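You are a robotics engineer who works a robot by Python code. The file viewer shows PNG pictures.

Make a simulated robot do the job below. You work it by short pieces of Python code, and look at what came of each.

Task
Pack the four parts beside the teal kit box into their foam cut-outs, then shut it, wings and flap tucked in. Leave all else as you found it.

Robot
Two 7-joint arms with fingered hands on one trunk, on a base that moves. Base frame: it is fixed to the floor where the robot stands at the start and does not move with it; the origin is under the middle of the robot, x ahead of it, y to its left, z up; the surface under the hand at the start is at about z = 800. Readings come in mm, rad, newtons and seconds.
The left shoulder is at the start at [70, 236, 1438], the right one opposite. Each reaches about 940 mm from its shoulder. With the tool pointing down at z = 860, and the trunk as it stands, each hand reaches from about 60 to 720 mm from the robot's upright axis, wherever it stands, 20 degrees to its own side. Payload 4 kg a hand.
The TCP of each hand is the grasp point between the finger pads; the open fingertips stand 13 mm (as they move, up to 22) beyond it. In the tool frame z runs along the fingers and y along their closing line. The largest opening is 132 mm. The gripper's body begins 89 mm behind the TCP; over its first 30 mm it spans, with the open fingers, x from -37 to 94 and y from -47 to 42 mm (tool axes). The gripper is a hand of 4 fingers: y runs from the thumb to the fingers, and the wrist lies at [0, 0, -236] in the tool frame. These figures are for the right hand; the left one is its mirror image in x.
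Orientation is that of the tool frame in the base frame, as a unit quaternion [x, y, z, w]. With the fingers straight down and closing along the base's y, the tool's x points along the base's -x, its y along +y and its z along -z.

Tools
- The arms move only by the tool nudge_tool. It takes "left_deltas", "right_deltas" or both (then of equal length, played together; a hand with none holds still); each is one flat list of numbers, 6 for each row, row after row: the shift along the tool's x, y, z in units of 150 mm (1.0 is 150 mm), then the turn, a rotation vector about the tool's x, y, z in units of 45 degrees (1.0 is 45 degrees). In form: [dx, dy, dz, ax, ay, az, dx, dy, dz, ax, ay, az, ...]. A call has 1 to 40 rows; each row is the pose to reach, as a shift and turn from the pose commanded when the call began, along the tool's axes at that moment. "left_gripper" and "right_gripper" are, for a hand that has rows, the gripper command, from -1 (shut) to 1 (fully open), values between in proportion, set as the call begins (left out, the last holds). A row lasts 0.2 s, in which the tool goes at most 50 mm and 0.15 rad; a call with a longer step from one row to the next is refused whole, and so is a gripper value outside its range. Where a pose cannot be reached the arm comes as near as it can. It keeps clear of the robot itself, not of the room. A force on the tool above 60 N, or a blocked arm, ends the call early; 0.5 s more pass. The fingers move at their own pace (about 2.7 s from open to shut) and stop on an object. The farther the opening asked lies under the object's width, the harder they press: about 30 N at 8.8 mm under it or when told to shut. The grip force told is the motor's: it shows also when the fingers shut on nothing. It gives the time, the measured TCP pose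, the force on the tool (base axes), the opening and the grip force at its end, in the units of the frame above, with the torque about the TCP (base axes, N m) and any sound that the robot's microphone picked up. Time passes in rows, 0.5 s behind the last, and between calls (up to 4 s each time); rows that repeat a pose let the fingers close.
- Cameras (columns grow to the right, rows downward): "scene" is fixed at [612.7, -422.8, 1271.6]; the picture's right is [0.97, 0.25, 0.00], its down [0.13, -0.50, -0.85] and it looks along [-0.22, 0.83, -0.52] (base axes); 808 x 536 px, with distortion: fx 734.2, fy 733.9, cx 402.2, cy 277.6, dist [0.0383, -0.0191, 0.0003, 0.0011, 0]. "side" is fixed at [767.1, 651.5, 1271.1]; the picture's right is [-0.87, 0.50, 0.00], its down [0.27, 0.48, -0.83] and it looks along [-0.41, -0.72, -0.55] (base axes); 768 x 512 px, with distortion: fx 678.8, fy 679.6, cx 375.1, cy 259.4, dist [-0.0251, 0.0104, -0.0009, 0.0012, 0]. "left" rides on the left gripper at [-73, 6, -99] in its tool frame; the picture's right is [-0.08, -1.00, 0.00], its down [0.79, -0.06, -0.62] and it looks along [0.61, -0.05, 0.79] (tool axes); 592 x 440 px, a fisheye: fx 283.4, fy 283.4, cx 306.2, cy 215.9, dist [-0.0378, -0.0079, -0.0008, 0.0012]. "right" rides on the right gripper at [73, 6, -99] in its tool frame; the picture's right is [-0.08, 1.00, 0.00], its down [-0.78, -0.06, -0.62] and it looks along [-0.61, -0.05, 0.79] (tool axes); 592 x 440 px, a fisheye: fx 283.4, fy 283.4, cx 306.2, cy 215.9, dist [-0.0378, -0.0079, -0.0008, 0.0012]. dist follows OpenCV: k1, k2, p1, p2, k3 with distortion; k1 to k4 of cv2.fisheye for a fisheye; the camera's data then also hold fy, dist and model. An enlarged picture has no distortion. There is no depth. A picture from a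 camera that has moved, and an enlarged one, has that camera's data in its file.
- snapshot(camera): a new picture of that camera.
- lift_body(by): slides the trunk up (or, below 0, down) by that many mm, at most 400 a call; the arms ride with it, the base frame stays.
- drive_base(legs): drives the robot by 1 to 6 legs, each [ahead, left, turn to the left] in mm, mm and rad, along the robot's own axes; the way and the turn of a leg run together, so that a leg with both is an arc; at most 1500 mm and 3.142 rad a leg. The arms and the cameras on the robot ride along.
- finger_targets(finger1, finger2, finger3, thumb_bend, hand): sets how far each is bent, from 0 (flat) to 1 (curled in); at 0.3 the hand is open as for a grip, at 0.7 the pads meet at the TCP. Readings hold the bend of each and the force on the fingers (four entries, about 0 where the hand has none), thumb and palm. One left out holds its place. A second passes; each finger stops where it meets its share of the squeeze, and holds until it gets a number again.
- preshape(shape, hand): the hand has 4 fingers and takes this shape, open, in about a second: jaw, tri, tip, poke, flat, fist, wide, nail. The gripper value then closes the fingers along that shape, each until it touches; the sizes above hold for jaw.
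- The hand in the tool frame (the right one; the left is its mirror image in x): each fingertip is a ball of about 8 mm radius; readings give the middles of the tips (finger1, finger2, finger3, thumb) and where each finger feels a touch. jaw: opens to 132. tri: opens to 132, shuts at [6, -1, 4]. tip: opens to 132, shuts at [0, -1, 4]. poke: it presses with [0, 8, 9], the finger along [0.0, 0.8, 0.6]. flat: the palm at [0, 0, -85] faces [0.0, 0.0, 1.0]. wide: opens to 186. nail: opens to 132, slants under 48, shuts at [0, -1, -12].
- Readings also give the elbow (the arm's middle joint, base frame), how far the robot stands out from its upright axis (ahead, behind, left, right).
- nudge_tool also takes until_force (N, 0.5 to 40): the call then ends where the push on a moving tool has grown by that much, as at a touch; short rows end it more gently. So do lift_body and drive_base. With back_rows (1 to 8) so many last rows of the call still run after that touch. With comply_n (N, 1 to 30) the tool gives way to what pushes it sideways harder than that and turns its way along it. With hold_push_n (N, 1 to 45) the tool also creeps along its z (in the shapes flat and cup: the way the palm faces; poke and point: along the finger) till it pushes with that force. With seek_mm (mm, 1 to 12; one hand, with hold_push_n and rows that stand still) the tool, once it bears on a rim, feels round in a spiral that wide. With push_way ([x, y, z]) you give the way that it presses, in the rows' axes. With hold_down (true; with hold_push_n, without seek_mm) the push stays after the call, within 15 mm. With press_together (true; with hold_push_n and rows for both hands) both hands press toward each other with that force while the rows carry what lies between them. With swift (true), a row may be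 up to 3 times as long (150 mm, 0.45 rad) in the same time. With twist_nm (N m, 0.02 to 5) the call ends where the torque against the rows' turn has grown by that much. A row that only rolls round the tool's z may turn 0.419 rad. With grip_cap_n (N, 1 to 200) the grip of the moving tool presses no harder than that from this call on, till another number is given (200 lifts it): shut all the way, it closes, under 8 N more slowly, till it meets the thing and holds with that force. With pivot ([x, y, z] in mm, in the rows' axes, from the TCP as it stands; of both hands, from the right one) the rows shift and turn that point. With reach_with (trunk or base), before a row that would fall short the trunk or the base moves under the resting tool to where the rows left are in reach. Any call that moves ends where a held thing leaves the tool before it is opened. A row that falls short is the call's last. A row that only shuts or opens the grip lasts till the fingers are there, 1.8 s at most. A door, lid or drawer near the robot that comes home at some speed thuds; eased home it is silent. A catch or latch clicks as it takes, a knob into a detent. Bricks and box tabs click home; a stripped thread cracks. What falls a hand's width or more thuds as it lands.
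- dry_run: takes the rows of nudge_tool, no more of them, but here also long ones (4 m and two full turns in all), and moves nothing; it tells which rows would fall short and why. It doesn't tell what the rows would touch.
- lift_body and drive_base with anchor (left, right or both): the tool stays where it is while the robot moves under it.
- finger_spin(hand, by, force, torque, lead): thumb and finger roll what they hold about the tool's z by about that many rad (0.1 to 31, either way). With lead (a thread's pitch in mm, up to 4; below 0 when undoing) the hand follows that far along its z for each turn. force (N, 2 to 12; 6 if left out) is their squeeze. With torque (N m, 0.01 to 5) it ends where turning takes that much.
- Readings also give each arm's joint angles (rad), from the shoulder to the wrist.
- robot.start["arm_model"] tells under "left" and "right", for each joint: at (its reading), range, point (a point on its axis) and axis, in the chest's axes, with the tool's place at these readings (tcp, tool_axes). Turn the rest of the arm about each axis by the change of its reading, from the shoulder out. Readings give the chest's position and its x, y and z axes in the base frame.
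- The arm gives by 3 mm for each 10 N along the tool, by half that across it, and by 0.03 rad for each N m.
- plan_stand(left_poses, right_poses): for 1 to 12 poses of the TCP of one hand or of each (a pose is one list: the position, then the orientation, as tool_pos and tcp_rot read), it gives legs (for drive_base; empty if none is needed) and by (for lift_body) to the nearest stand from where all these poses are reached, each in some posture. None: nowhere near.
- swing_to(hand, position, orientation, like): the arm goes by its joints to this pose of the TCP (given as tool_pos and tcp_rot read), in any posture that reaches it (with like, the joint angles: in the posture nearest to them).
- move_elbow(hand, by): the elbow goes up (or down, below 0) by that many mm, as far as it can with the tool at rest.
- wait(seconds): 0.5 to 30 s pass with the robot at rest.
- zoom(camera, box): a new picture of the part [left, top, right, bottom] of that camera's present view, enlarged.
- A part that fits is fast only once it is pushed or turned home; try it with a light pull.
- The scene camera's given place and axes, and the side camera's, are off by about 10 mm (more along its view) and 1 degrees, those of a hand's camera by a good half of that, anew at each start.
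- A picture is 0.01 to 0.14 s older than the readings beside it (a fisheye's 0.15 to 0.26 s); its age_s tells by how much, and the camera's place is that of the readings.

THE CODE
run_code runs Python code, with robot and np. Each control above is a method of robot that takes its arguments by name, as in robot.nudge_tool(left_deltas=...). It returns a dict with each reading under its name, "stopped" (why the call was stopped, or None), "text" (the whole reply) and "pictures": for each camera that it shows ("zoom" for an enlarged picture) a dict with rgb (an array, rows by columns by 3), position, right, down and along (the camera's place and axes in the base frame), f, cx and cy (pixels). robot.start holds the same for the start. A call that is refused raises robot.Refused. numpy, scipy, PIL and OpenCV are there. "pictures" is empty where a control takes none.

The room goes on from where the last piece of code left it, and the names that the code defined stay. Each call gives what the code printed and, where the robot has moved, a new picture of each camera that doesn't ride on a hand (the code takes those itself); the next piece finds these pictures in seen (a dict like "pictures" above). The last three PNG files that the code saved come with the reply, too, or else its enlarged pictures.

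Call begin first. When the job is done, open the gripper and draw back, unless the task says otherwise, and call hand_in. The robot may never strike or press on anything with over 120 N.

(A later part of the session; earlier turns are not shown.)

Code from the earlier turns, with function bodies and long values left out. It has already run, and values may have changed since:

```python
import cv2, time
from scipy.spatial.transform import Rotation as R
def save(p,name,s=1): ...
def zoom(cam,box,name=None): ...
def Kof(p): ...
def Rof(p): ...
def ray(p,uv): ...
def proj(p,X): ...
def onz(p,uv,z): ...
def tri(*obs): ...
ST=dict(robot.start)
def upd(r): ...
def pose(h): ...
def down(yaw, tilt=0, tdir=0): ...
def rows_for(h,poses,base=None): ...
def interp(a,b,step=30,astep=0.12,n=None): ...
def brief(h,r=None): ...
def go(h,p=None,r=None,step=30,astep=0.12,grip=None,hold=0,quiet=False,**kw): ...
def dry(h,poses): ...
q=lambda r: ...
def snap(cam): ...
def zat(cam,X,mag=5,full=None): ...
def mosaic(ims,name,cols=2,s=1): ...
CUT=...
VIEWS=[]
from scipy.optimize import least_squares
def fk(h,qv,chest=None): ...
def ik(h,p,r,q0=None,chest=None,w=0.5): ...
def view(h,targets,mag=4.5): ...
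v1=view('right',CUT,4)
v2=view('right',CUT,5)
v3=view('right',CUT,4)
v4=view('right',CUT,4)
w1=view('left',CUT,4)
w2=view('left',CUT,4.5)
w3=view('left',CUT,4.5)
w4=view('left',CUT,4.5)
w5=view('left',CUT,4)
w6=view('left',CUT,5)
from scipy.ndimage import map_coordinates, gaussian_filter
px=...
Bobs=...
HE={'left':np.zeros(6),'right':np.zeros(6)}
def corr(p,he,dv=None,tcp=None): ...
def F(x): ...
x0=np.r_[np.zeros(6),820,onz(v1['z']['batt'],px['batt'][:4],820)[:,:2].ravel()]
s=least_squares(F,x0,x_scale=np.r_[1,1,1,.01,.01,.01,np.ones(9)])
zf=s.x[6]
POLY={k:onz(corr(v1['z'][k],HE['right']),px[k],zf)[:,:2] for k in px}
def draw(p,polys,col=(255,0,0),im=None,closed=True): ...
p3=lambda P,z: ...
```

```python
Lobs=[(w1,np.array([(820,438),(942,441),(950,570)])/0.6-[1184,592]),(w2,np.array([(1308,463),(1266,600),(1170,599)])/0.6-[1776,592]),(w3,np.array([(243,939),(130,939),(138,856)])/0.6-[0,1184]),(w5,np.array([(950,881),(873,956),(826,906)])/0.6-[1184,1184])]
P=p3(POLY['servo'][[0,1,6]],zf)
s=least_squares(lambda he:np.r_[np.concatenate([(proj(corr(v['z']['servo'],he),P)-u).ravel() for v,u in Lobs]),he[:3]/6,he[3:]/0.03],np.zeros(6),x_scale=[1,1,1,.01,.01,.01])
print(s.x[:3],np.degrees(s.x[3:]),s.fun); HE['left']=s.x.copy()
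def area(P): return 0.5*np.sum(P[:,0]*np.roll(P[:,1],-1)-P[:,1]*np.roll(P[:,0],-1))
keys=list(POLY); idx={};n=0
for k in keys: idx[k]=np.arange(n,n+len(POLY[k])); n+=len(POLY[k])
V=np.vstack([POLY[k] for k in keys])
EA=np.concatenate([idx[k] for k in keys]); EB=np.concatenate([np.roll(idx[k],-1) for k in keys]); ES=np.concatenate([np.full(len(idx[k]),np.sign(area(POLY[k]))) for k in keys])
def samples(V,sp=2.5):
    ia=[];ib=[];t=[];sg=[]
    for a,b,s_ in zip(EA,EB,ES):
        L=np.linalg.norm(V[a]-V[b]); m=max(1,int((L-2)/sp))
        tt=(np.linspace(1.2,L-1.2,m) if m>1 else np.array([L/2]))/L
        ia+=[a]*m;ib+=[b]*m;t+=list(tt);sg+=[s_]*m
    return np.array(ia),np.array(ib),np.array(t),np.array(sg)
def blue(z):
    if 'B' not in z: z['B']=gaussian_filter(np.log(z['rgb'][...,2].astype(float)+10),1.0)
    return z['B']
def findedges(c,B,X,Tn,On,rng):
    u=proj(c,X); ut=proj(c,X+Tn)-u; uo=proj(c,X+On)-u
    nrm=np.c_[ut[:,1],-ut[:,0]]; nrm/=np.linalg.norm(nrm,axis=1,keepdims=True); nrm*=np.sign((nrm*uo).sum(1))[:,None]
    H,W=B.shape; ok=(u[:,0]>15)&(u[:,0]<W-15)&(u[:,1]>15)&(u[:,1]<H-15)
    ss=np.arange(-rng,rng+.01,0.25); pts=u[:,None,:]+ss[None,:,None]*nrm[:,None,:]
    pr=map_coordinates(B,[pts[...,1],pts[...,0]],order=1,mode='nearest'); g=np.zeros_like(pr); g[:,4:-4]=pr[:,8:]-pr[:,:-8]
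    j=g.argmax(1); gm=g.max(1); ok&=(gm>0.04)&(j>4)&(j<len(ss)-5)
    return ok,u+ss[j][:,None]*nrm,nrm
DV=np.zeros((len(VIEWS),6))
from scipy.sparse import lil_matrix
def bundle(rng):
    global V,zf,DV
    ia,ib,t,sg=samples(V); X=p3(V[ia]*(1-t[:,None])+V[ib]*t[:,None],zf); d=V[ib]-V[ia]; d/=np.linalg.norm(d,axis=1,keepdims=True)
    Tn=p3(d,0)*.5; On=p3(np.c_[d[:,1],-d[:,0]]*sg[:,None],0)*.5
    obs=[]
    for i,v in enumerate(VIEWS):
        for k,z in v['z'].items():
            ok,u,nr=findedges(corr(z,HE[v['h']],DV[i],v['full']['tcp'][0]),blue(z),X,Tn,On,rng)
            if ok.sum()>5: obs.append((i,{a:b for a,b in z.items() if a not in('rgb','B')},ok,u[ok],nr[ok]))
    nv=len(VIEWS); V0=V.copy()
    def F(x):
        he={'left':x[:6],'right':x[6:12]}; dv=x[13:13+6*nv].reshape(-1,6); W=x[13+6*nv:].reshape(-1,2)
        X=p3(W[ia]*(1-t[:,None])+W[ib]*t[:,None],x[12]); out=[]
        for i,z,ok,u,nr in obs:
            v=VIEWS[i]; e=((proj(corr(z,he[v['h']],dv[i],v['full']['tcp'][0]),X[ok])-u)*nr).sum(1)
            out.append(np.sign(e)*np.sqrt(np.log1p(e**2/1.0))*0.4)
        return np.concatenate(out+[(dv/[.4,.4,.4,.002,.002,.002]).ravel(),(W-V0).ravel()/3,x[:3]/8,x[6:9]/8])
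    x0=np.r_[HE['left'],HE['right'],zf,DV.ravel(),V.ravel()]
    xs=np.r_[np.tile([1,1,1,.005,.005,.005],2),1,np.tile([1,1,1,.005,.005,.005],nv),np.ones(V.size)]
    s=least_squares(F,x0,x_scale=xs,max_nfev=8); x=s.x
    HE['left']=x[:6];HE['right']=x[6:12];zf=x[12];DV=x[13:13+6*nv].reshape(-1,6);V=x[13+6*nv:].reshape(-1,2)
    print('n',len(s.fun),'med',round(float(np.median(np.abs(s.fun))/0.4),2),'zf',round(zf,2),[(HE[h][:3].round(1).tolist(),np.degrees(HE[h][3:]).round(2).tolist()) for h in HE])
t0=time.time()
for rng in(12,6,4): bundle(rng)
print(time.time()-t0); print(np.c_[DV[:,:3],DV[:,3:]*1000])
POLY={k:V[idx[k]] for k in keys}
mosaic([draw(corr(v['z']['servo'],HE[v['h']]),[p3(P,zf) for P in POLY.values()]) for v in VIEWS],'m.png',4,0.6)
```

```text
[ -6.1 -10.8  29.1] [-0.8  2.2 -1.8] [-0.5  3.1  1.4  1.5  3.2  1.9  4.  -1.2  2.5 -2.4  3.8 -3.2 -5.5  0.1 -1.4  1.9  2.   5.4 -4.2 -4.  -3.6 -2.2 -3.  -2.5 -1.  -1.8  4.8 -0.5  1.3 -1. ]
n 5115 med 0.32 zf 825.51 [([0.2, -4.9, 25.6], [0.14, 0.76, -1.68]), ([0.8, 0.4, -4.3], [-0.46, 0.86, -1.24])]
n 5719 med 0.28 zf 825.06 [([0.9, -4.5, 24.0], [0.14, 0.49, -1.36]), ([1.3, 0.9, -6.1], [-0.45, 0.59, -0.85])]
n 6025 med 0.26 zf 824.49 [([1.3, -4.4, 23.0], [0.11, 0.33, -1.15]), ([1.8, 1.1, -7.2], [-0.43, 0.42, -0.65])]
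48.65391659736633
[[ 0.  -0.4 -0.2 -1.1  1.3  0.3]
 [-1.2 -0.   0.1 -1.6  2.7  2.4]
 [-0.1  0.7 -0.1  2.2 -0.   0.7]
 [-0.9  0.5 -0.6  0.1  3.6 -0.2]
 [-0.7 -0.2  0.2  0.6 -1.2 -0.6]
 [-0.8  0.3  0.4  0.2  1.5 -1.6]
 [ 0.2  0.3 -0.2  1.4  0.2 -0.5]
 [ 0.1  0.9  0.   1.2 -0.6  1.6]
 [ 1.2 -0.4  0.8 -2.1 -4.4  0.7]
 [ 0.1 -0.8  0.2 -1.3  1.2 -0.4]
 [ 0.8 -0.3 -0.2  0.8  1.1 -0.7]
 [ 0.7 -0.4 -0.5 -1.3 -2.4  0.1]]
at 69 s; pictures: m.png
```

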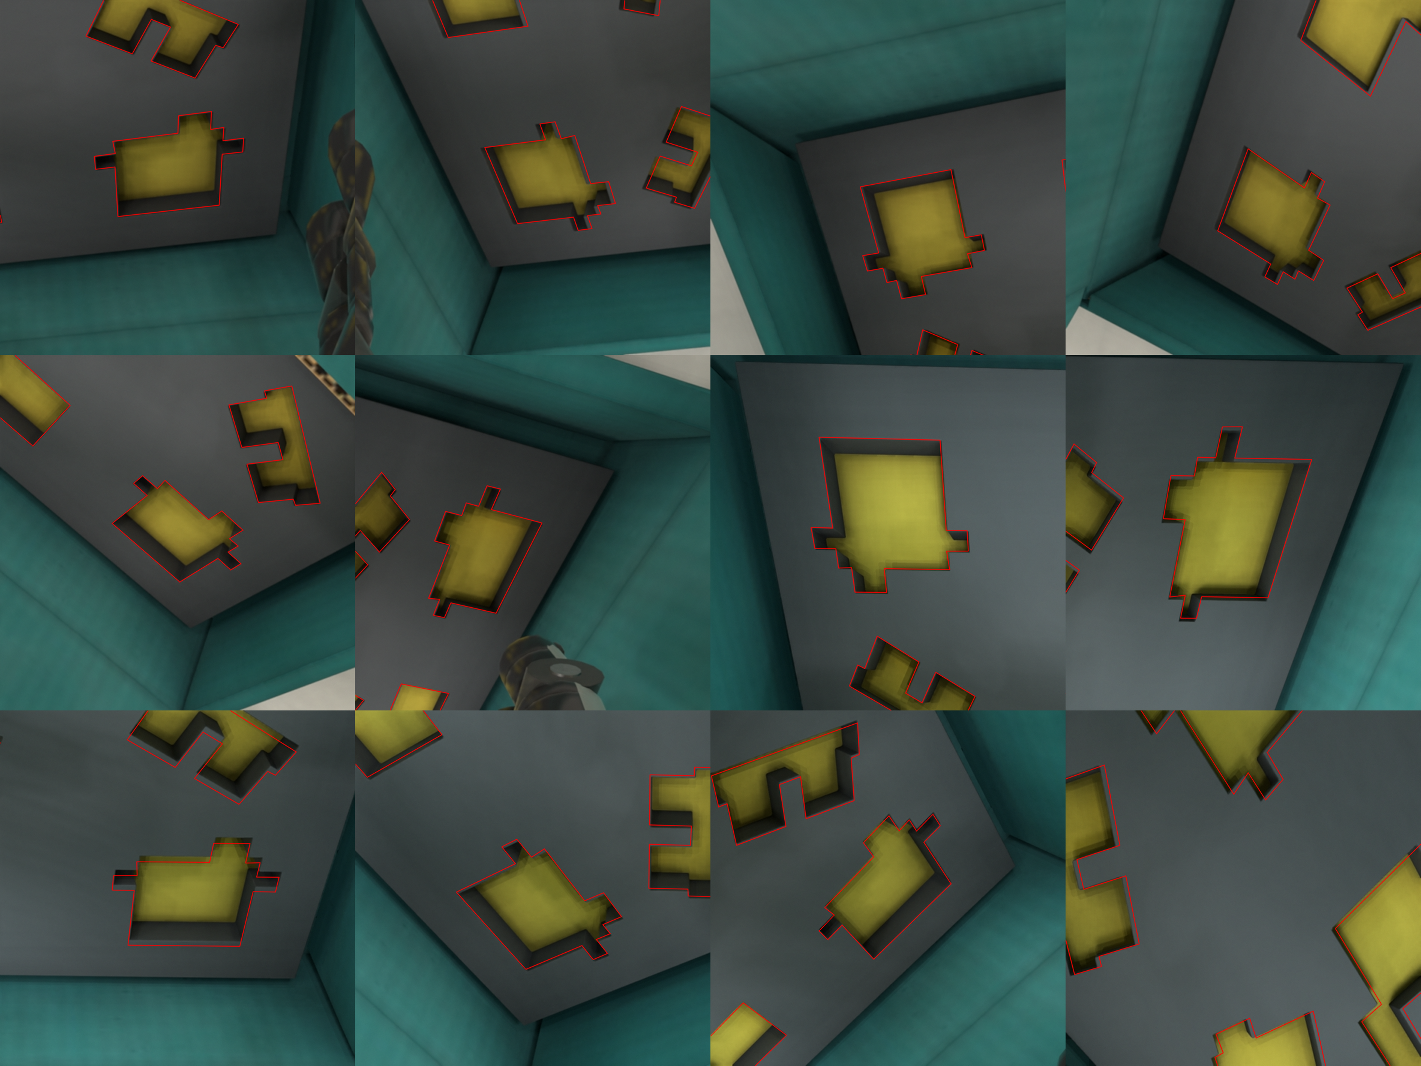

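```python
FS={'left':0.,'right':0.}
def projfast(z,he,dv,tcp,X,fs=0):
    c=corr(z,he,dv,tcp); Y=(X-c['position'])@Rof(c).T
    return Y[:,:2]/Y[:,2:]*z['f']*(1+fs)+[z['cx'],z['cy']]
def bundle(rng,sig=1.0,usef=False,its=3):
    global V,zf,DV
    ia,ib,t,sg=samples(V); X=p3(V[ia]*(1-t[:,None])+V[ib]*t[:,None],zf); d=V[ib]-V[ia]; d/=np.linalg.norm(d,axis=1,keepdims=True)
    Tn=p3(d,0)*.5; On=p3(np.c_[d[:,1],-d[:,0]]*sg[:,None],0)*.5
    obs=[]
    for i,v in enumerate(VIEWS):
        for k,z in v['z'].items():
            c=corr(z,HE[v['h']],DV[i],v['full']['tcp'][0]); c['f']*=1+FS[v['h']]
            ok,u,nr=findedges(c,blue(z),X,Tn,On,rng)
            if ok.sum()>5: obs.append((i,{a:b for a,b in z.items() if a not in('rgb','B')},ok,u[ok],nr[ok]))
    nv=len(VIEWS); V0=V.copy(); ne=sum(o[2].sum() for o in obs)
    def F(x):
        he={'left':x[:6],'right':x[6:12]}; fs={'left':x[13],'right':x[14]}; dv=x[15:15+6*nv].reshape(-1,6); W=x[15+6*nv:].reshape(-1,2)
        X=p3(W[ia]*(1-t[:,None])+W[ib]*t[:,None],x[12]); out=[]
        for i,z,ok,u,nr in obs:
            v=VIEWS[i]; out.append(((projfast(z,he[v['h']],dv[i],v['full']['tcp'][0],X[ok],fs[v['h']])-u)*nr).sum(1))
        return np.concatenate(out+[(dv/[.4,.4,.4,.002,.002,.002]).ravel(),(W-V0).ravel()/3,x[:3]/30,x[6:9]/30,x[13:15]/(0.1 if usef else 1e-5)])
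    x=np.r_[HE['left'],HE['right'],zf,FS['left'],FS['right'],DV.ravel(),V.ravel()]
    r=F(x); J=np.array([(F(x+1e-5*e)-r)/1e-5 for e in np.eye(len(x))]).T
    for it in range(its):
        r=F(x); dx=np.zeros(len(x))
        for j in range(8):
            e=r+J@dx; w=np.ones(len(r)); w[:ne]=0.3/(1+(e[:ne]/sig)**2)
            Hh=J.T@(J*w[:,None]); dx=-np.linalg.solve(Hh,J.T@(w*r))
        x=x+dx
    r=F(x); sd_=np.sqrt(np.diag(np.linalg.inv(Hh)))
    HE['left']=x[:6];HE['right']=x[6:12];zf=x[12];FS['left'],FS['right']=x[13:15];DV=x[15:15+6*nv].reshape(-1,6);V=x[15+6*nv:].reshape(-1,2)
    print('n',ne,'med',round(float(np.median(np.abs(r[:ne]))),2),'zf',round(zf,2),'+-',round(sd_[12],2),[(HE[h][:3].round(1).tolist(),np.degrees(HE[h][3:]).round(2).tolist(),round(FS[h],4)) for h in HE],sd_[:3])
for rng,sg_ in((12,3),(8,2),(5,1),(4,1)): bundle(rng,sg_)
print(np.c_[DV[:,:3],DV[:,3:]*1000])
bundle(4,1,True); bundle(4,1,True)
FS={'left':0.,'right':0.}; bundle(8,2); bundle(4,1)
POLY={k:V[idx[k]] for k in keys}
mosaic([draw(corr(v['z']['servo'],HE[v['h']]),[p3(P,zf) for P in POLY.values()]) for v in VIEWS],'m.png',4,0.6)
```

```text
n 5954 med 0.28 zf 823.65 +- 0.93 [([1.4, -4.5, 22.6], [0.12, 0.2, -0.91], np.float64(0.0)), ([2.3, 1.3, -7.8], [-0.36, 0.23, -0.44], np.float64(0.0))] [0.3 0.6 0.9]
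n 5985 med 0.26 zf 823.3 +- 0.93 [([1.5, -4.6, 22.4], [0.11, 0.13, -0.82], np.float64(0.0)), ([2.5, 1.3, -8.1], [-0.36, 0.16, -0.36], np.float64(0.0))] [0.3 0.6 0.9]
n 5979 med 0.26 zf 823.08 +- 0.94 [([1.6, -4.6, 22.2], [0.09, 0.12, -0.82], np.float64(0.0)), ([2.5, 1.2, -8.3], [-0.38, 0.16, -0.35], np.float64(0.0))] [0.3 0.6 0.9]
n 5992 med 0.25 zf 822.98 +- 0.94 [([1.6, -4.6, 22.1], [0.09, 0.12, -0.81], np.float64(0.0)), ([2.5, 1.2, -8.5], [-0.39, 0.15, -0.34], np.float64(0.0))] [0.3 0.6 0.9]
[[ 0.1 -0.4 -0.2 -0.5  1.1  0.4]
 [-1.2 -0.3  0.2 -1.9  2.3  2.2]
 [-0.2  0.8 -0.3  1.8  0.2  0.6]
 [-1.   0.7 -0.4  0.6  3.1 -0.3]
 [-0.7 -0.3  0.   0.4 -1.  -0.6]
 [-0.7  0.3  0.5  0.1  1.4 -1.6]
 [ 0.2  0.2 -0.3  1.3  0.5 -0.6]
 [ 0.4  1.1  0.   1.2 -0.4  1.5]
 [ 1.2 -0.3  0.9 -2.1 -3.9  1. ]
 [ 0.3 -1.   0.2 -1.   1.6 -0.1]
 [ 0.9 -0.4 -0.3 -0.1  1.1 -0.5]
 [ 0.7 -0.3 -0.4 -1.2 -2.8 -0.7]]
n 5992 med 0.25 zf 822.87 +- 0.94 [([1.6, -4.6, 21.9], [0.09, 0.11, -0.81], np.float64(0.0006)), ([2.5, 1.1, -8.8], [-0.39, 0.14, -0.34], np.float64(0.0011))] [0.3 0.6 0.9]
n 6006 med 0.25 zf 822.81 +- 0.94 [([1.6, -4.6, 21.9], [0.09, 0.11, -0.8], np.float64(0.0006)), ([2.6, 1.1, -8.9], [-0.39, 0.14, -0.33], np.float64(0.0011))] [0.3 0.6 0.9]
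n 6001 med 0.27 zf 822.77 +- 0.93 [([1.6, -4.6, 22.0], [0.1, 0.1, -0.77], np.float64(0.0)), ([2.6, 1.3, -8.6], [-0.37, 0.13, -0.3], np.float64(0.0))] [0.3 0.6 0.9]
n 6008 med 0.26 zf 822.79 +- 0.94 [([1.6, -4.6, 22.0], [0.09, 0.1, -0.79], np.float64(0.0)), ([2.6, 1.2, -8.7], [-0.38, 0.13, -0.32], np.float64(0.0))] [0.3 0.6 0.9]
at 69 s; pictures: m.png
```

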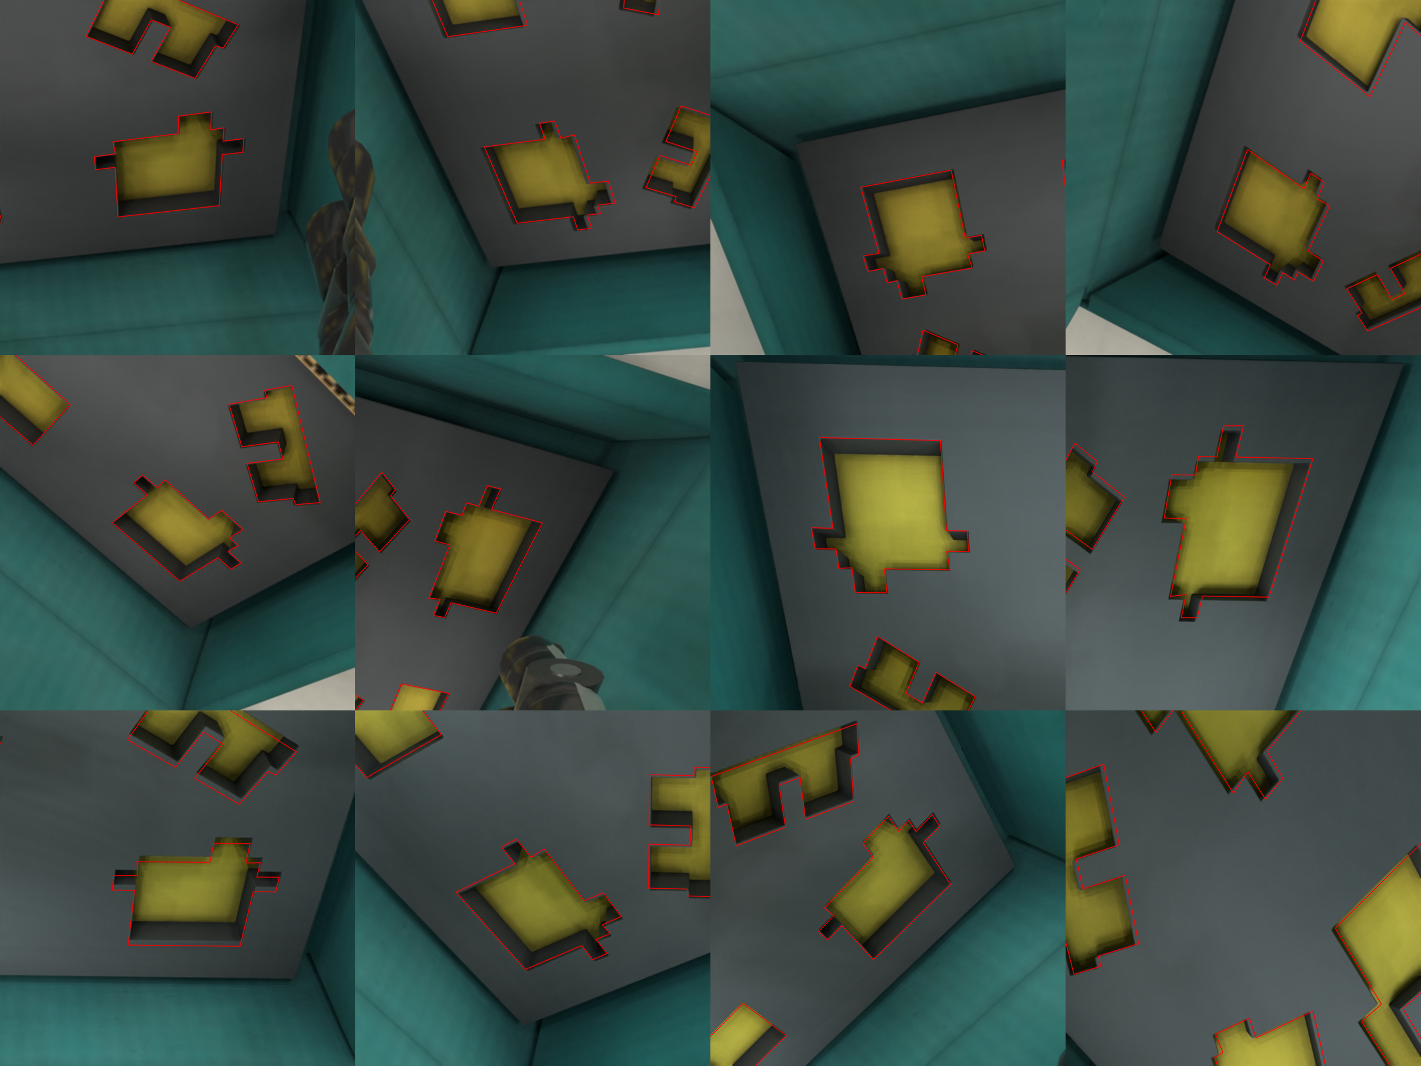

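```python
def rot2(a): a=np.radians(a); return np.array([[np.cos(a),-np.sin(a)],[np.sin(a),np.cos(a)]])
for k,P in POLY.items():
    d=np.roll(P,-1,0)-P; L=np.linalg.norm(d,axis=1); a=np.arctan2(d[:,1],d[:,0])
    th=np.degrees(np.angle(np.sum(L**2*np.exp(4j*a)))/4)
    c=P.mean(0); print(k,'ang',round(th,2),'c',c); print(((P-c)@rot2(th)).T)
go('left',(480,330,1000),down(45),quiet=True)
go('left',(620,480,960),down(45),quiet=True)
PV={k:[] for k in keys}
def pview(h,targets,mag=5):
    upd(robot.wait(seconds=0.5)); f=snap(h); fc=corr(f,HE[h]); out=[]
    for k,X in targets.items():
        z=corr(zat(h,X,mag,fc),HE[h]); z['tcp']=f['tcp']; PV.setdefault(k,[]).append(z); out.append(z)
    return out
OC={'claw':(687,516,812)}
go('left',(640,490,910),down(20)); pview('left',OC,3.5)
go('left',(660,520,910),down(110)); pview('left',OC,3.5)
go('left',(690,520,910),down(200)); pview('left',OC,3.5)
print(ST['stands out'],ST['left_elbow'])
mosaic(PV['claw'],'m.png',3)
```

```text
batt ang -15.79 c [523.8 104.6]
[[ 22.6  22.6 -13.7 -13.7 -10.4 -10.9   1.6   1.9]
 [ 14.2 -49.8 -49.7  14.2  14.4  21.2  21.2  14.2]]
sens ang -25.85 c [514.7 191.1]
[[ 10.8  10.8  -3.   -3.   10.8  10.8  -3.1  -3.  -12.5 -12.5  -3.2  -2.9]
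 [ 22.1   3.8   3.8  -3.8  -3.8 -22.  -22.1 -25.  -25.   25.   25.   22. ]]
servo ang 4.29 c [565.8 201.4]
[[ 29.8  29.7   3.9   3.9  -2.4  -2.5  -8.4  -8.4 -16.2 -16.3  -8.2  -8.4  -2.3  -2.4   4.1   4. ]
 [ 18.5 -23.6 -23.6 -31.4 -31.5 -23.1 -23.9   1.2   1.4  13.6  13.6  18.6  18.5  26.4  26.5  18.6]]
claw ang 4.13 c [584.8  89.1]
[[ 15.1  15.1  23.   23.1  10.8  10.8 -10.7 -10.6 -23.  -23.1 -15.3 -15.2]
 [ 40.7  10.8  10.9 -33.3 -33.3   4.3   4.4 -33.3 -33.3  10.8  10.8  40.6]]
left p [639.5 491.4 908.7] y [-0.341, 0.94, -0.003] z [-0.003, -0.005, -1.0] F [0.5, 0.2, -0.2] w 131.7 g 0.0 q [1.51, 0.97, -2.17, 1.4, -0.92, 0.07, -2.33] stop None
left p [659.1 517.6 910.1] y [-0.939, -0.344, 0.002] z [-0.001, -0.002, -1.0] F [-0.1, 0.1, 0.2] w 131.7 g 0.1 q [1.31, 0.98, -1.83, 1.22, -1.08, 0.02, -0.96] stop None
left p [689.9 521.3 909.2] y [0.348, -0.937, -0.001] z [0.004, 0.003, -1.0] F [-0.2, 0.1, 0.5] w 131.7 g 0.0 q [1.16, 0.88, -1.52, 1.0, -1.2, -0.07, 0.45] stop None
[621.0, 288.0, 565.0, 565.0] [422.9, 523.8, 1329.0]
at 83 s; pictures: scene, side, m.png
```

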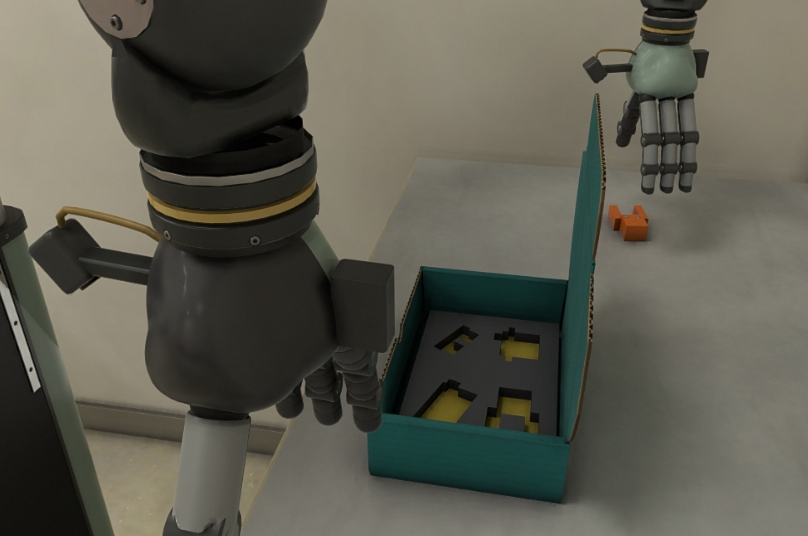

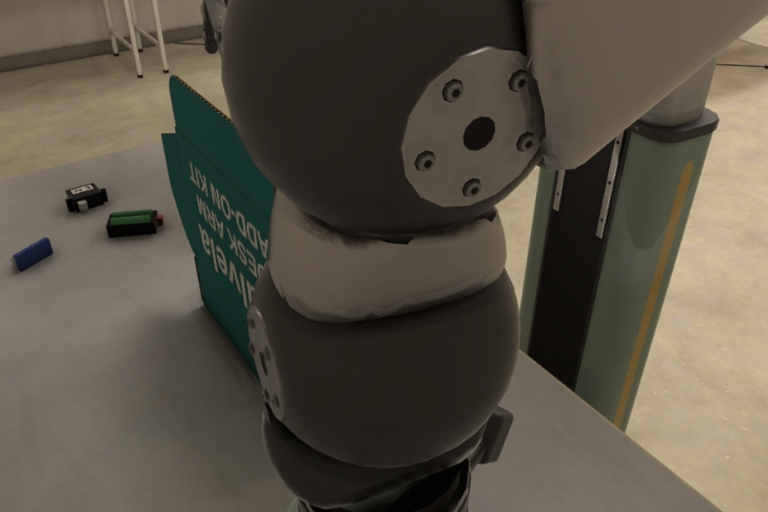

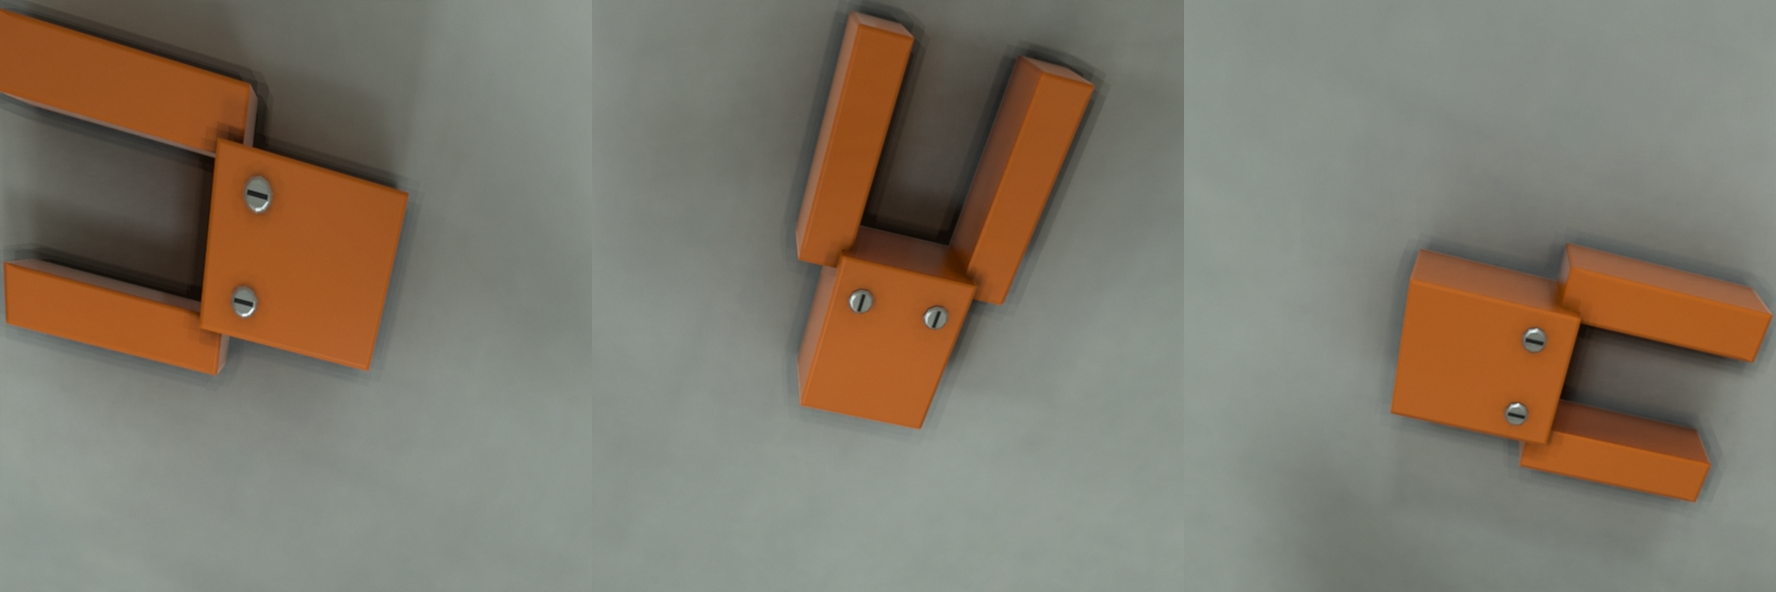

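```python
A,B,C=PV['claw']
def T3(views,*uvs):
    obs=[(v,(u[0]%592,u[1]%592)) for v,u in zip(views,uvs) if u is not None]; return tri(*obs)
cl={n:T3(PV['claw'],*u) for n,u in dict(C0=[(217,139),(976,286),(1548,443)],C1=[(408,193),(921,428),(1392,411)],C2=[(369,370),(801,405),(1412,281)],C3=[(201,327),(841,256),(1580,316)],
 Pot=[None,(1094,86),(1695,501)],Por=[(251,85),(1003,304),(1521,465)],Mor=[(217,375),(799,259),(1565,274)],Mot=[(7,322),(859,24),(1771,313)],Mit=[(5,263),(913,38),(1753,361)],Mbot=[None,(850,14),(1755,288)]).items()}
for k,v in cl.items(): print(k,v)
go('left',(560,480,1000),down(110))
RP={'batt':(657,-182,812),'servo':(700,-284,812),'sens':(785,-169,810)}
go('right',(640,-210,920),down(0)); pview('right',RP,4)
go('right',(690,-220,920),down(90)); pview('right',RP,4)
go('right',(700,-210,930),down(180,15,0)); pview('right',RP,4)
mosaic(PV['batt'],'m.png',3);mosaic(PV['servo'],'m2.png',3);mosaic(PV['sens'],'m3.png',3)
```

```text
C0 (array([699.8, 537.1, 823.1]), [0.2, 0.4, 0.2])
C1 (array([707.5, 504.2, 822.6]), [0.1, 0.3, 0.3])
C2 (array([680.6, 498.2, 823.3]), [0.1, 0.5, 0.5])
C3 (array([672.9, 530.6, 822.2]), [0.3, 0.7, 0.4])
Pot (array([699.5, 575.5, 819.2]), [0.4, 0.4])
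Por (array([708.8, 535. , 818.8]), [0.2, 0.4, 0.4])
Mor (array([666.7, 525.2, 819.6]), [0.4, 1.1, 1.5])
Mot (array([657. , 566.1, 818.2]), [0.3, 0.4, 0.3])
Mit (array([666.5, 568.2, 818.7]), [0.1, 0.5, 0.4])
Mbot (array([656.6, 565.7, 803.5]), [0.2, 0.2])
left p [ 559.8  478.1 1000. ] y [-0.941, -0.337, 0.001] z [-0.002, 0.004, -1.0] F [0.0, -0.6, -0.2] w 131.7 g 0.0 q [1.31, 1.3, -1.61, 1.83, -1.31, -0.14, -0.71] stop None
right p [ 641.2 -210.2  919.9] y [-0.004, 1.0, -0.004] z [-0.004, -0.004, -1.0] F [-0.2, -0.6, -0.3] w 131.9 g 0.0 q [1.55, 0.66, -2.17, 1.63, -0.96, -0.05, 0.96] stop None
right p [ 689.8 -218.2  922. ] y [-1.0, 0.006, -0.003] z [0.003, 0.008, -1.0] F [0.4, 0.3, -0.8] w 131.9 g 0.2 q [1.55, 0.58, -2.2, 1.43, -0.92, 0.07, -0.69] stop None
right p [ 701.2 -210.2  929.4] y [-0.003, -1.0, 0.004] z [0.26, -0.004, -0.966] F [-0.3, 0.6, -0.2] w 131.9 g 0.0 q [1.54, 0.69, -2.17, 1.65, -0.79, -0.29, -2.22] stop None
at 96 s; pictures: scene, side, m.png, m2.png, m3.png
```

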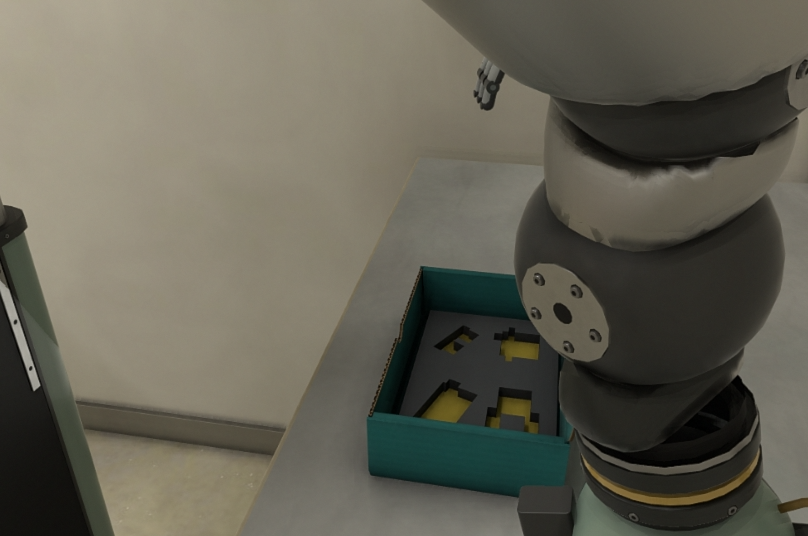

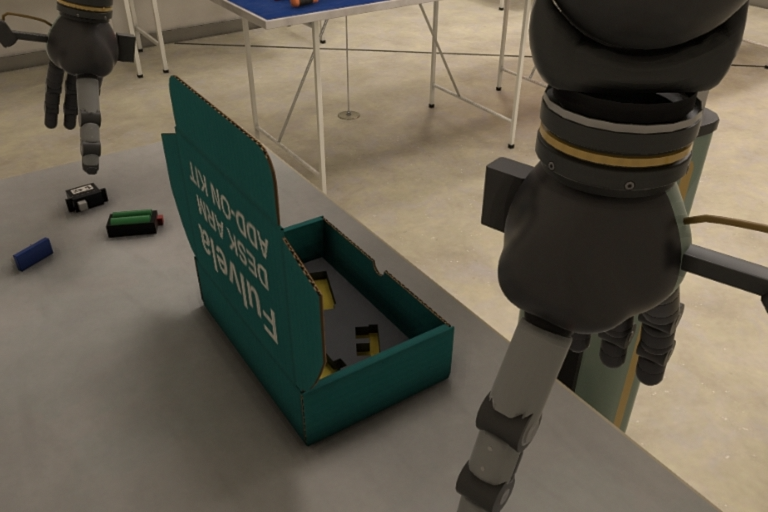

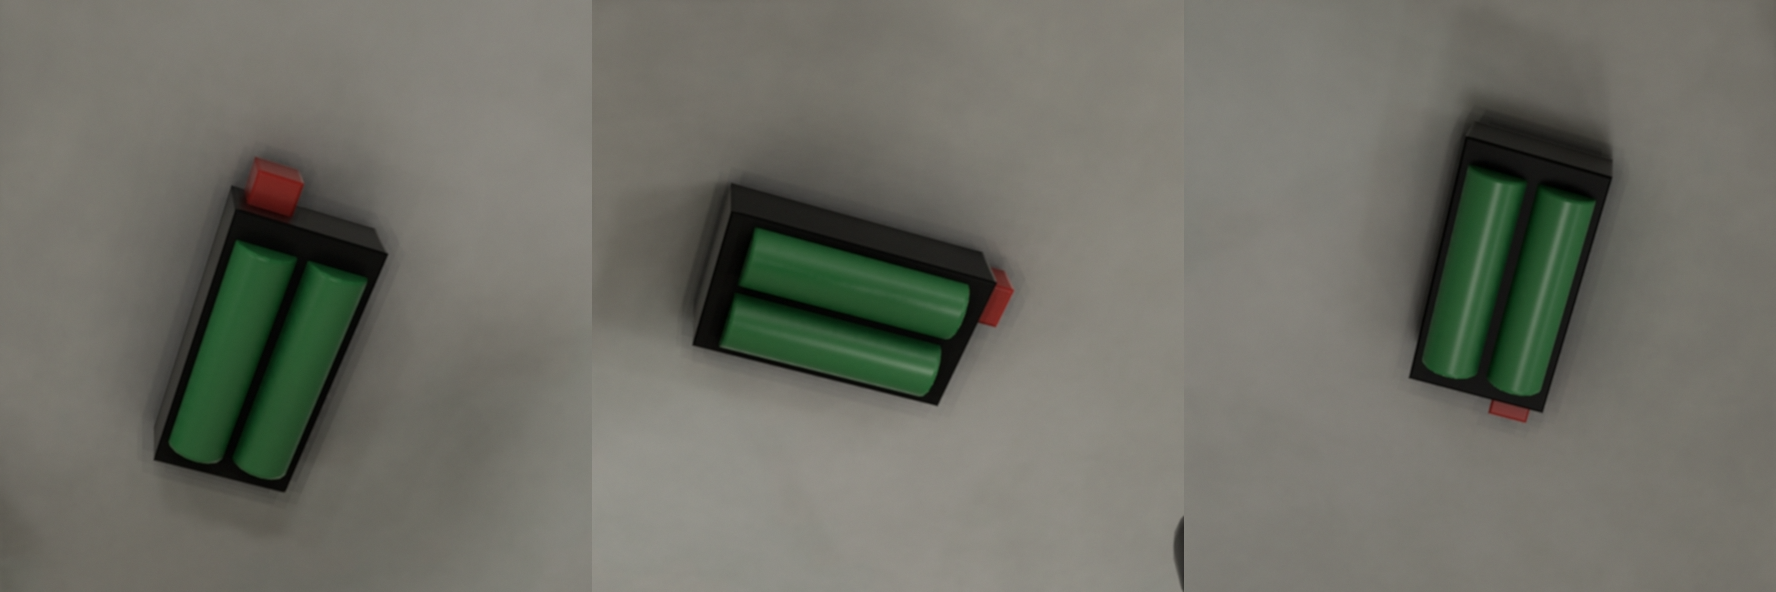

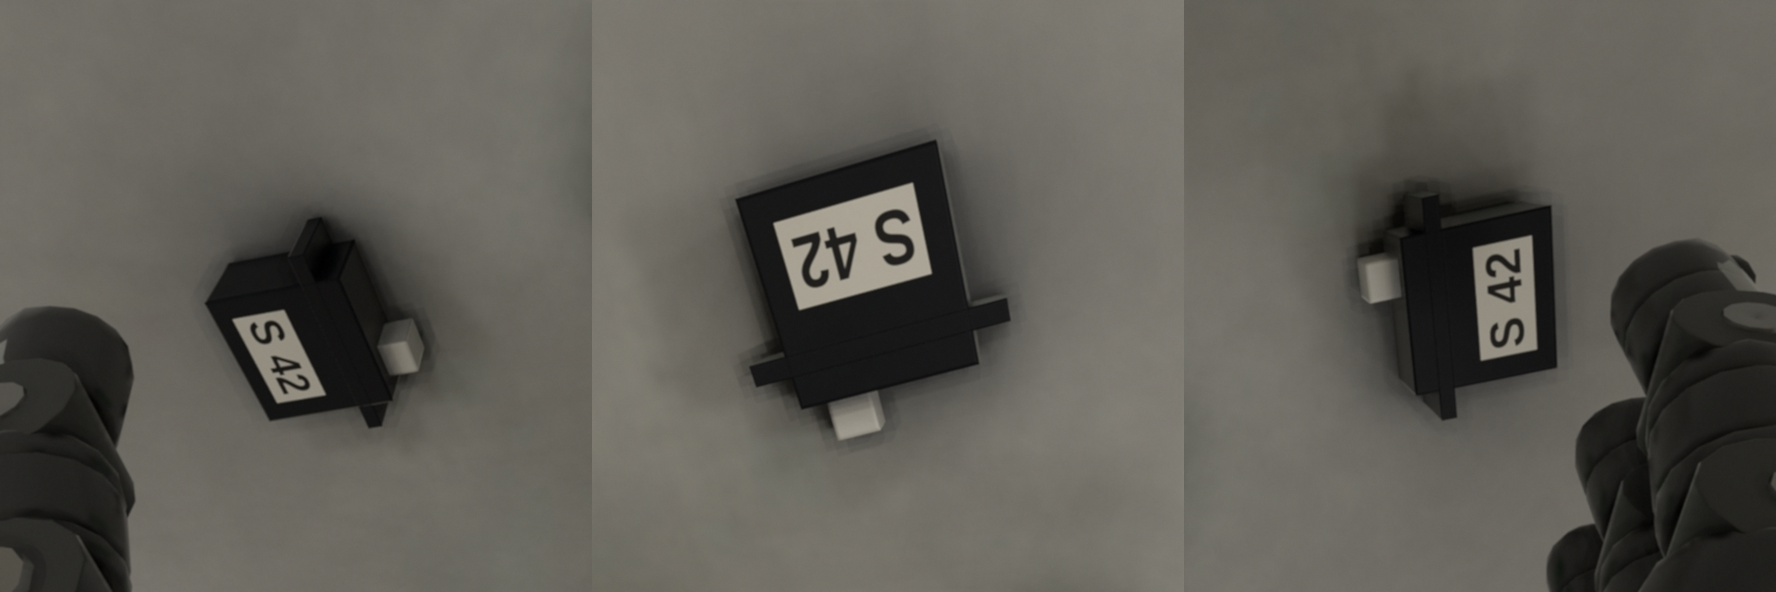

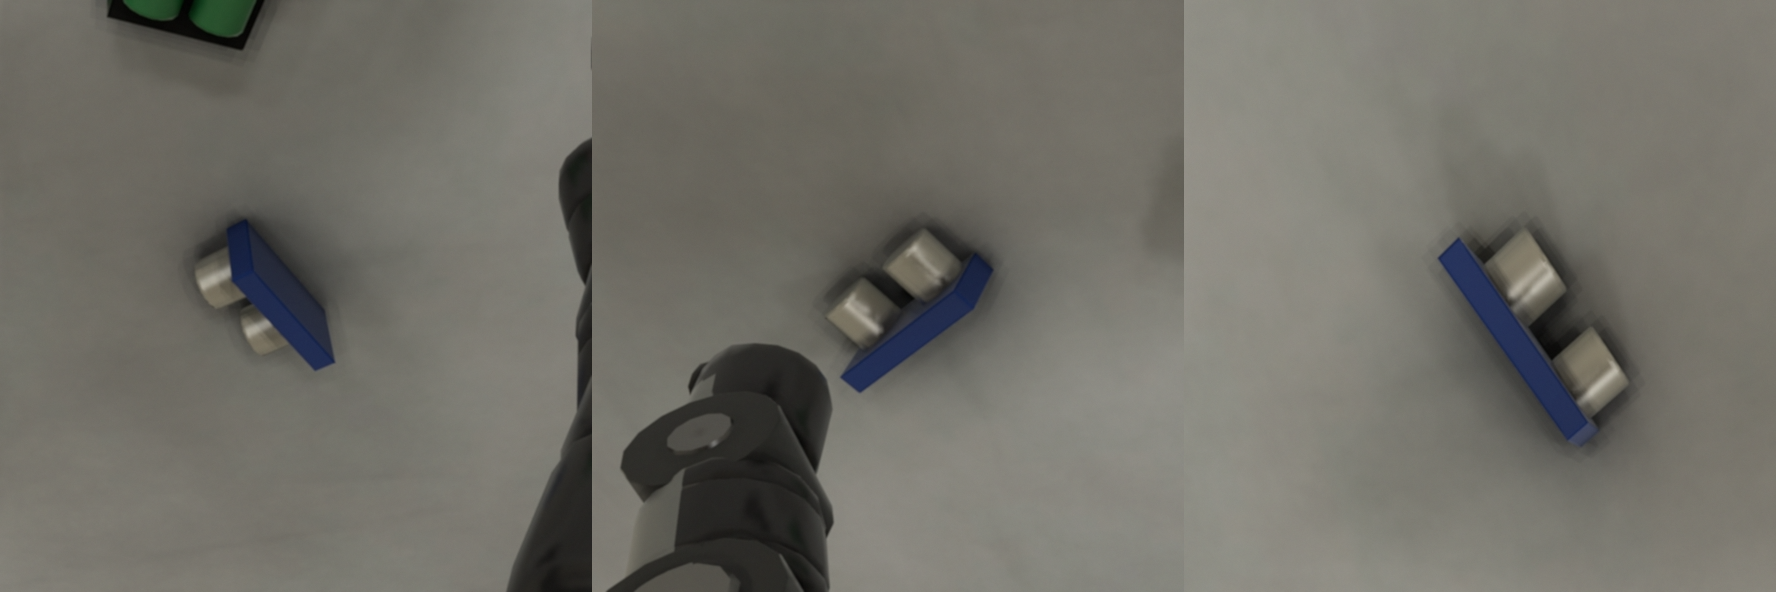

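```python
bt={n:T3(PV['batt'],*u) for n,u in dict(tipR=[(237,209),(995,284),(1543,412)],tipL=[(388,254),(938,405),(1410,377)],backL=[(285,492),(693,345),(1464,136)],backR=[(154,459),(731,212),(1611,177)],
 bot_tipR=[(231,186),(981,252),None],bot_backR=[(154,428),(731,184),(1612,160)],red1=[(256,171),(1014,290),(1526,421)],red2=[(303,184),(995,326),(1489,412)]).items()}
sv={n:T3(PV['servo'],*u) for n,u in dict(a=[(205,302),(937,140),(1557,367)],b=[(270,420),(736,199),(1551,206)],c=[(392,400),(801,408),(1400,238)],d=[(340,279),(978,363),(1415,395)],
 e1=[(289,255),(1007,297),(1457,417)],e2=[(304,252),(1011,320),(1441,420)],e3=[(369,428),(750,366),(1439,194)],l1=[(232,319),(913,183),(1537,349)],l2=[(277,403),(774,222),(1532,235)],l3=[(326,395),(799,310),(1472,247)],l4=[(285,310),(932,273),(1480,361)],bot_a=[(229,263),None,None][:0] or [(229,263),(937,140),None],s1=[(391,376),(837,440),(1366,267)],s2=[(420,371),(883,429),(1369,302)]).items()}
se={n:T3(PV['sens'],*u) for n,u in dict(nf=[(232,279),(954,291),(1583,422)],nb=[(251,270),(972,308),(1567,438)],fb=[(335,361),(860,392),(1438,257)],ff=[(315,371),(841,377),(1458,238)],bot_nb=[(247,219),(993,269),(1580,448)],bot_nf=[(227,229),(976,252),(1598,431)]).items()}
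for D in(bt,sv,se):
    for k,v in D.items(): print(k,v)
    print()
cv=lambda v,k:corr(v['z'][k],HE[v['h']],DV[[id(x) for x in VIEWS].index(id(v))],v['full']['tcp'][0])
# floor depth: floor corners seen below known top corners
def depth(c,uv,xy):
    d=ray(c,uv);o=c['position']; t=((xy-o[:2])@d[:2])/(d[:2]@d[:2]); return o+t*d
print('floor',depth(cv(VIEWS[0],'batt'),(472,376),POLY['batt'][0]),depth(cv(v4,'batt'),(279,371),POLY['batt'][1]),depth(cv(VIEWS[0],'servo'),(358,908-592),POLY['servo'][0]),depth(cv(VIEWS[0],'claw'),(1090-592,878-592),POLY['claw'][0]),depth(cv(VIEWS[0],'sens'),(920-592,388),POLY['sens'][0]))
```

```text
tipR (array([ 629.3, -191.5,  818. ]), [0.8, 0.3, 0.9])
tipL (array([ 640.5, -160.2,  818. ]), [0.8, 0.0, 0.8])
backL (array([ 698.2, -180.8,  817.8]), [0.6, 0.2, 0.4])
backR (array([ 686.8, -212.3,  817.8]), [0.6, 0.2, 0.6])
bot_tipR (array([ 629.5, -191.2,  801. ]), [0.2, 0.2])
bot_backR (array([ 686.9, -212.5,  802.5]), [0.6, 0.2, 0.6])
red1 (array([ 623.7, -186.8,  812.2]), [0.4, 0.1, 0.5])
red2 (array([ 627. , -177.5,  812. ]), [0.7, 0.2, 0.7])

a (array([ 690.4, -312.3,  820.8]), [0.8, 0.1, 0.6])
b (array([ 729.4, -306.8,  821. ]), [0.8, 0.2, 0.6])
c (array([ 724.7, -271.8,  820.8]), [0.7, 0.3, 0.5])
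d (array([ 685.7, -276.9,  821. ]), [0.9, 0.4, 0.6])
e1 (array([ 678.9, -287.9,  820.2]), [0.9, 0.2, 0.8])
e2 (array([ 678.3, -284. ,  820.1]), [0.8, 0.2, 0.7])
e3 (array([ 733.9, -280.2,  821.1]), [0.9, 0.2, 0.7])
l1 (array([ 695.5, -306.7,  821.5]), [0.7, 0.1, 0.6])
l2 (array([ 723.1, -302.9,  821.5]), [0.8, 0.3, 0.5])
l3 (array([ 721.3, -288.9,  821.4]), [0.7, 0.2, 0.5])
l4 (array([ 693.6, -292.7,  821.5]), [0.9, 0.4, 0.6])
bot_a (array([ 691.8, -313.4,  798.7]), [0.7, 0.7])
s1 (array([ 717.6, -266.4,  820.8]), [3.4, 1.2, 2.3])
s2 (array([ 710. , -264. ,  824.1]), [4.3, 4.1, 0.5])

nf (array([ 770.9, -183. ,  822.4]), [0.2, 0.4, 0.3])
nb (array([ 767.5, -178. ,  822.7]), [0.4, 0.4, 0.5])
fb (array([ 807.5, -152.6,  822.4]), [0.7, 0.3, 0.7])
ff (array([ 810.6, -158.5,  823.2]), [0.7, 0.3, 0.5])
bot_nb (array([ 766.8, -177.6,  802.1]), [0.9, 0.6, 0.7])
bot_nf (array([ 770.4, -183.2,  802. ]), [0.8, 0.4, 0.5])

floor [549.3 111.5 811. ] [532.4  50.7 811.5] [594.1 222.4 811.7] [596.7 128.9 812.2] [533.9 206.5 811.8]
at 96 s; pictures: none, as the robot has not moved
```

```python
go('right',(600,-200,1000),down(135),quiet=True)
go('right',(480,-100,950),down(105),quiet=True)
def tips(h): print('  bend',np.round(ST[h+'_bend'],3).tolist(),'w',ST[h+'_width'],'tips',ST[h+'_fingertips'],'ff',ST[h+'_finger forces'],'g',ST[h+'_grip_force'],ST[h+'_shape'])
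def grip(h,g,n=8,**kw):
    r=upd(robot.nudge_tool(**{h+'_deltas':[0.]*6*n,h+'_gripper':float(g)},**kw)); return r
ims=[]
def sshot(): ims.append(snap('scene')['rgb'][:,100:560]); 
grip('right',-0.35,10); tips('right'); sshot(); h1=snap('right')
upd(robot.preshape(shape='tip',hand='right')); tips('right')
grip('right',-0.35,10); tips('right'); sshot(); h2=snap('right')
upd(robot.finger_targets(finger1=1,finger3=1,hand='right')); upd(robot.wait(seconds=2)); tips('right'); sshot(); h3=snap('right')
upd(robot.finger_targets(finger1=0.85,finger3=0.85,hand='right')); upd(robot.wait(seconds=1)); tips('right'); h4=snap('right')
mosaic(ims,'m.png',3); mosaic([h1,h2,h3,h4],'r.png')
```

```text
bend [0.57, 0.57, 0.57, 0.57] w 42.4 tips [[22.5, 29.1, 5.4], [-0.1, 29.2, 5.3], [-23.5, 28.6, 4.8], [0.2, -30.8, 3.6]] ff [0.1, 0.0, 0.0, 0.0, 0.0, 0.0] g 0.1 jaw
  bend [0.06, 0.3, 0.06, 0.31] w 131.9 tips [[22.8, 98.6, -9.3], [-0.1, 72.3, 5.8], [-22.9, 97.8, -8.9], [0.1, -72.4, 4.3]] ff [0.1, 0.0, 0.0, 0.0, 0.1, 0.1] g 0.0 tip
  bend [0.01, 0.57, 0.01, 0.57] w 43.3 tips [[23.0, 103.4, -11.4], [0.1, 29.0, 5.4], [-22.3, 103.3, -11.7], [-0.1, -31.1, 2.7]] ff [0.0, 0.0, 0.0, 0.0, 0.0, 0.0] g 0.1 tip
  bend [0.86, 0.57, 0.86, 0.57] w 16.6 tips [[23.5, -18.5, -14.8], [0.1, 29.0, 5.4], [-22.5, -18.5, -15.0], [-0.1, -31.1, 2.7]] ff [0.0, 0.1, 0.1, 0.0, 0.0, 0.1] g 0.1 fingers
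  bend [0.85, 0.57, 0.85, 0.57] w 19.9 tips [[22.5, -14.0, -17.9], [0.1, 29.0, 5.4], [-22.8, -14.0, -17.1], [-0.1, -31.1, 2.7]] ff [0.0, 0.0, 0.0, 0.0, 0.0, 0.0] g 0.1 fingers
at 113 s; pictures: scene, side, m.png, r.png
```

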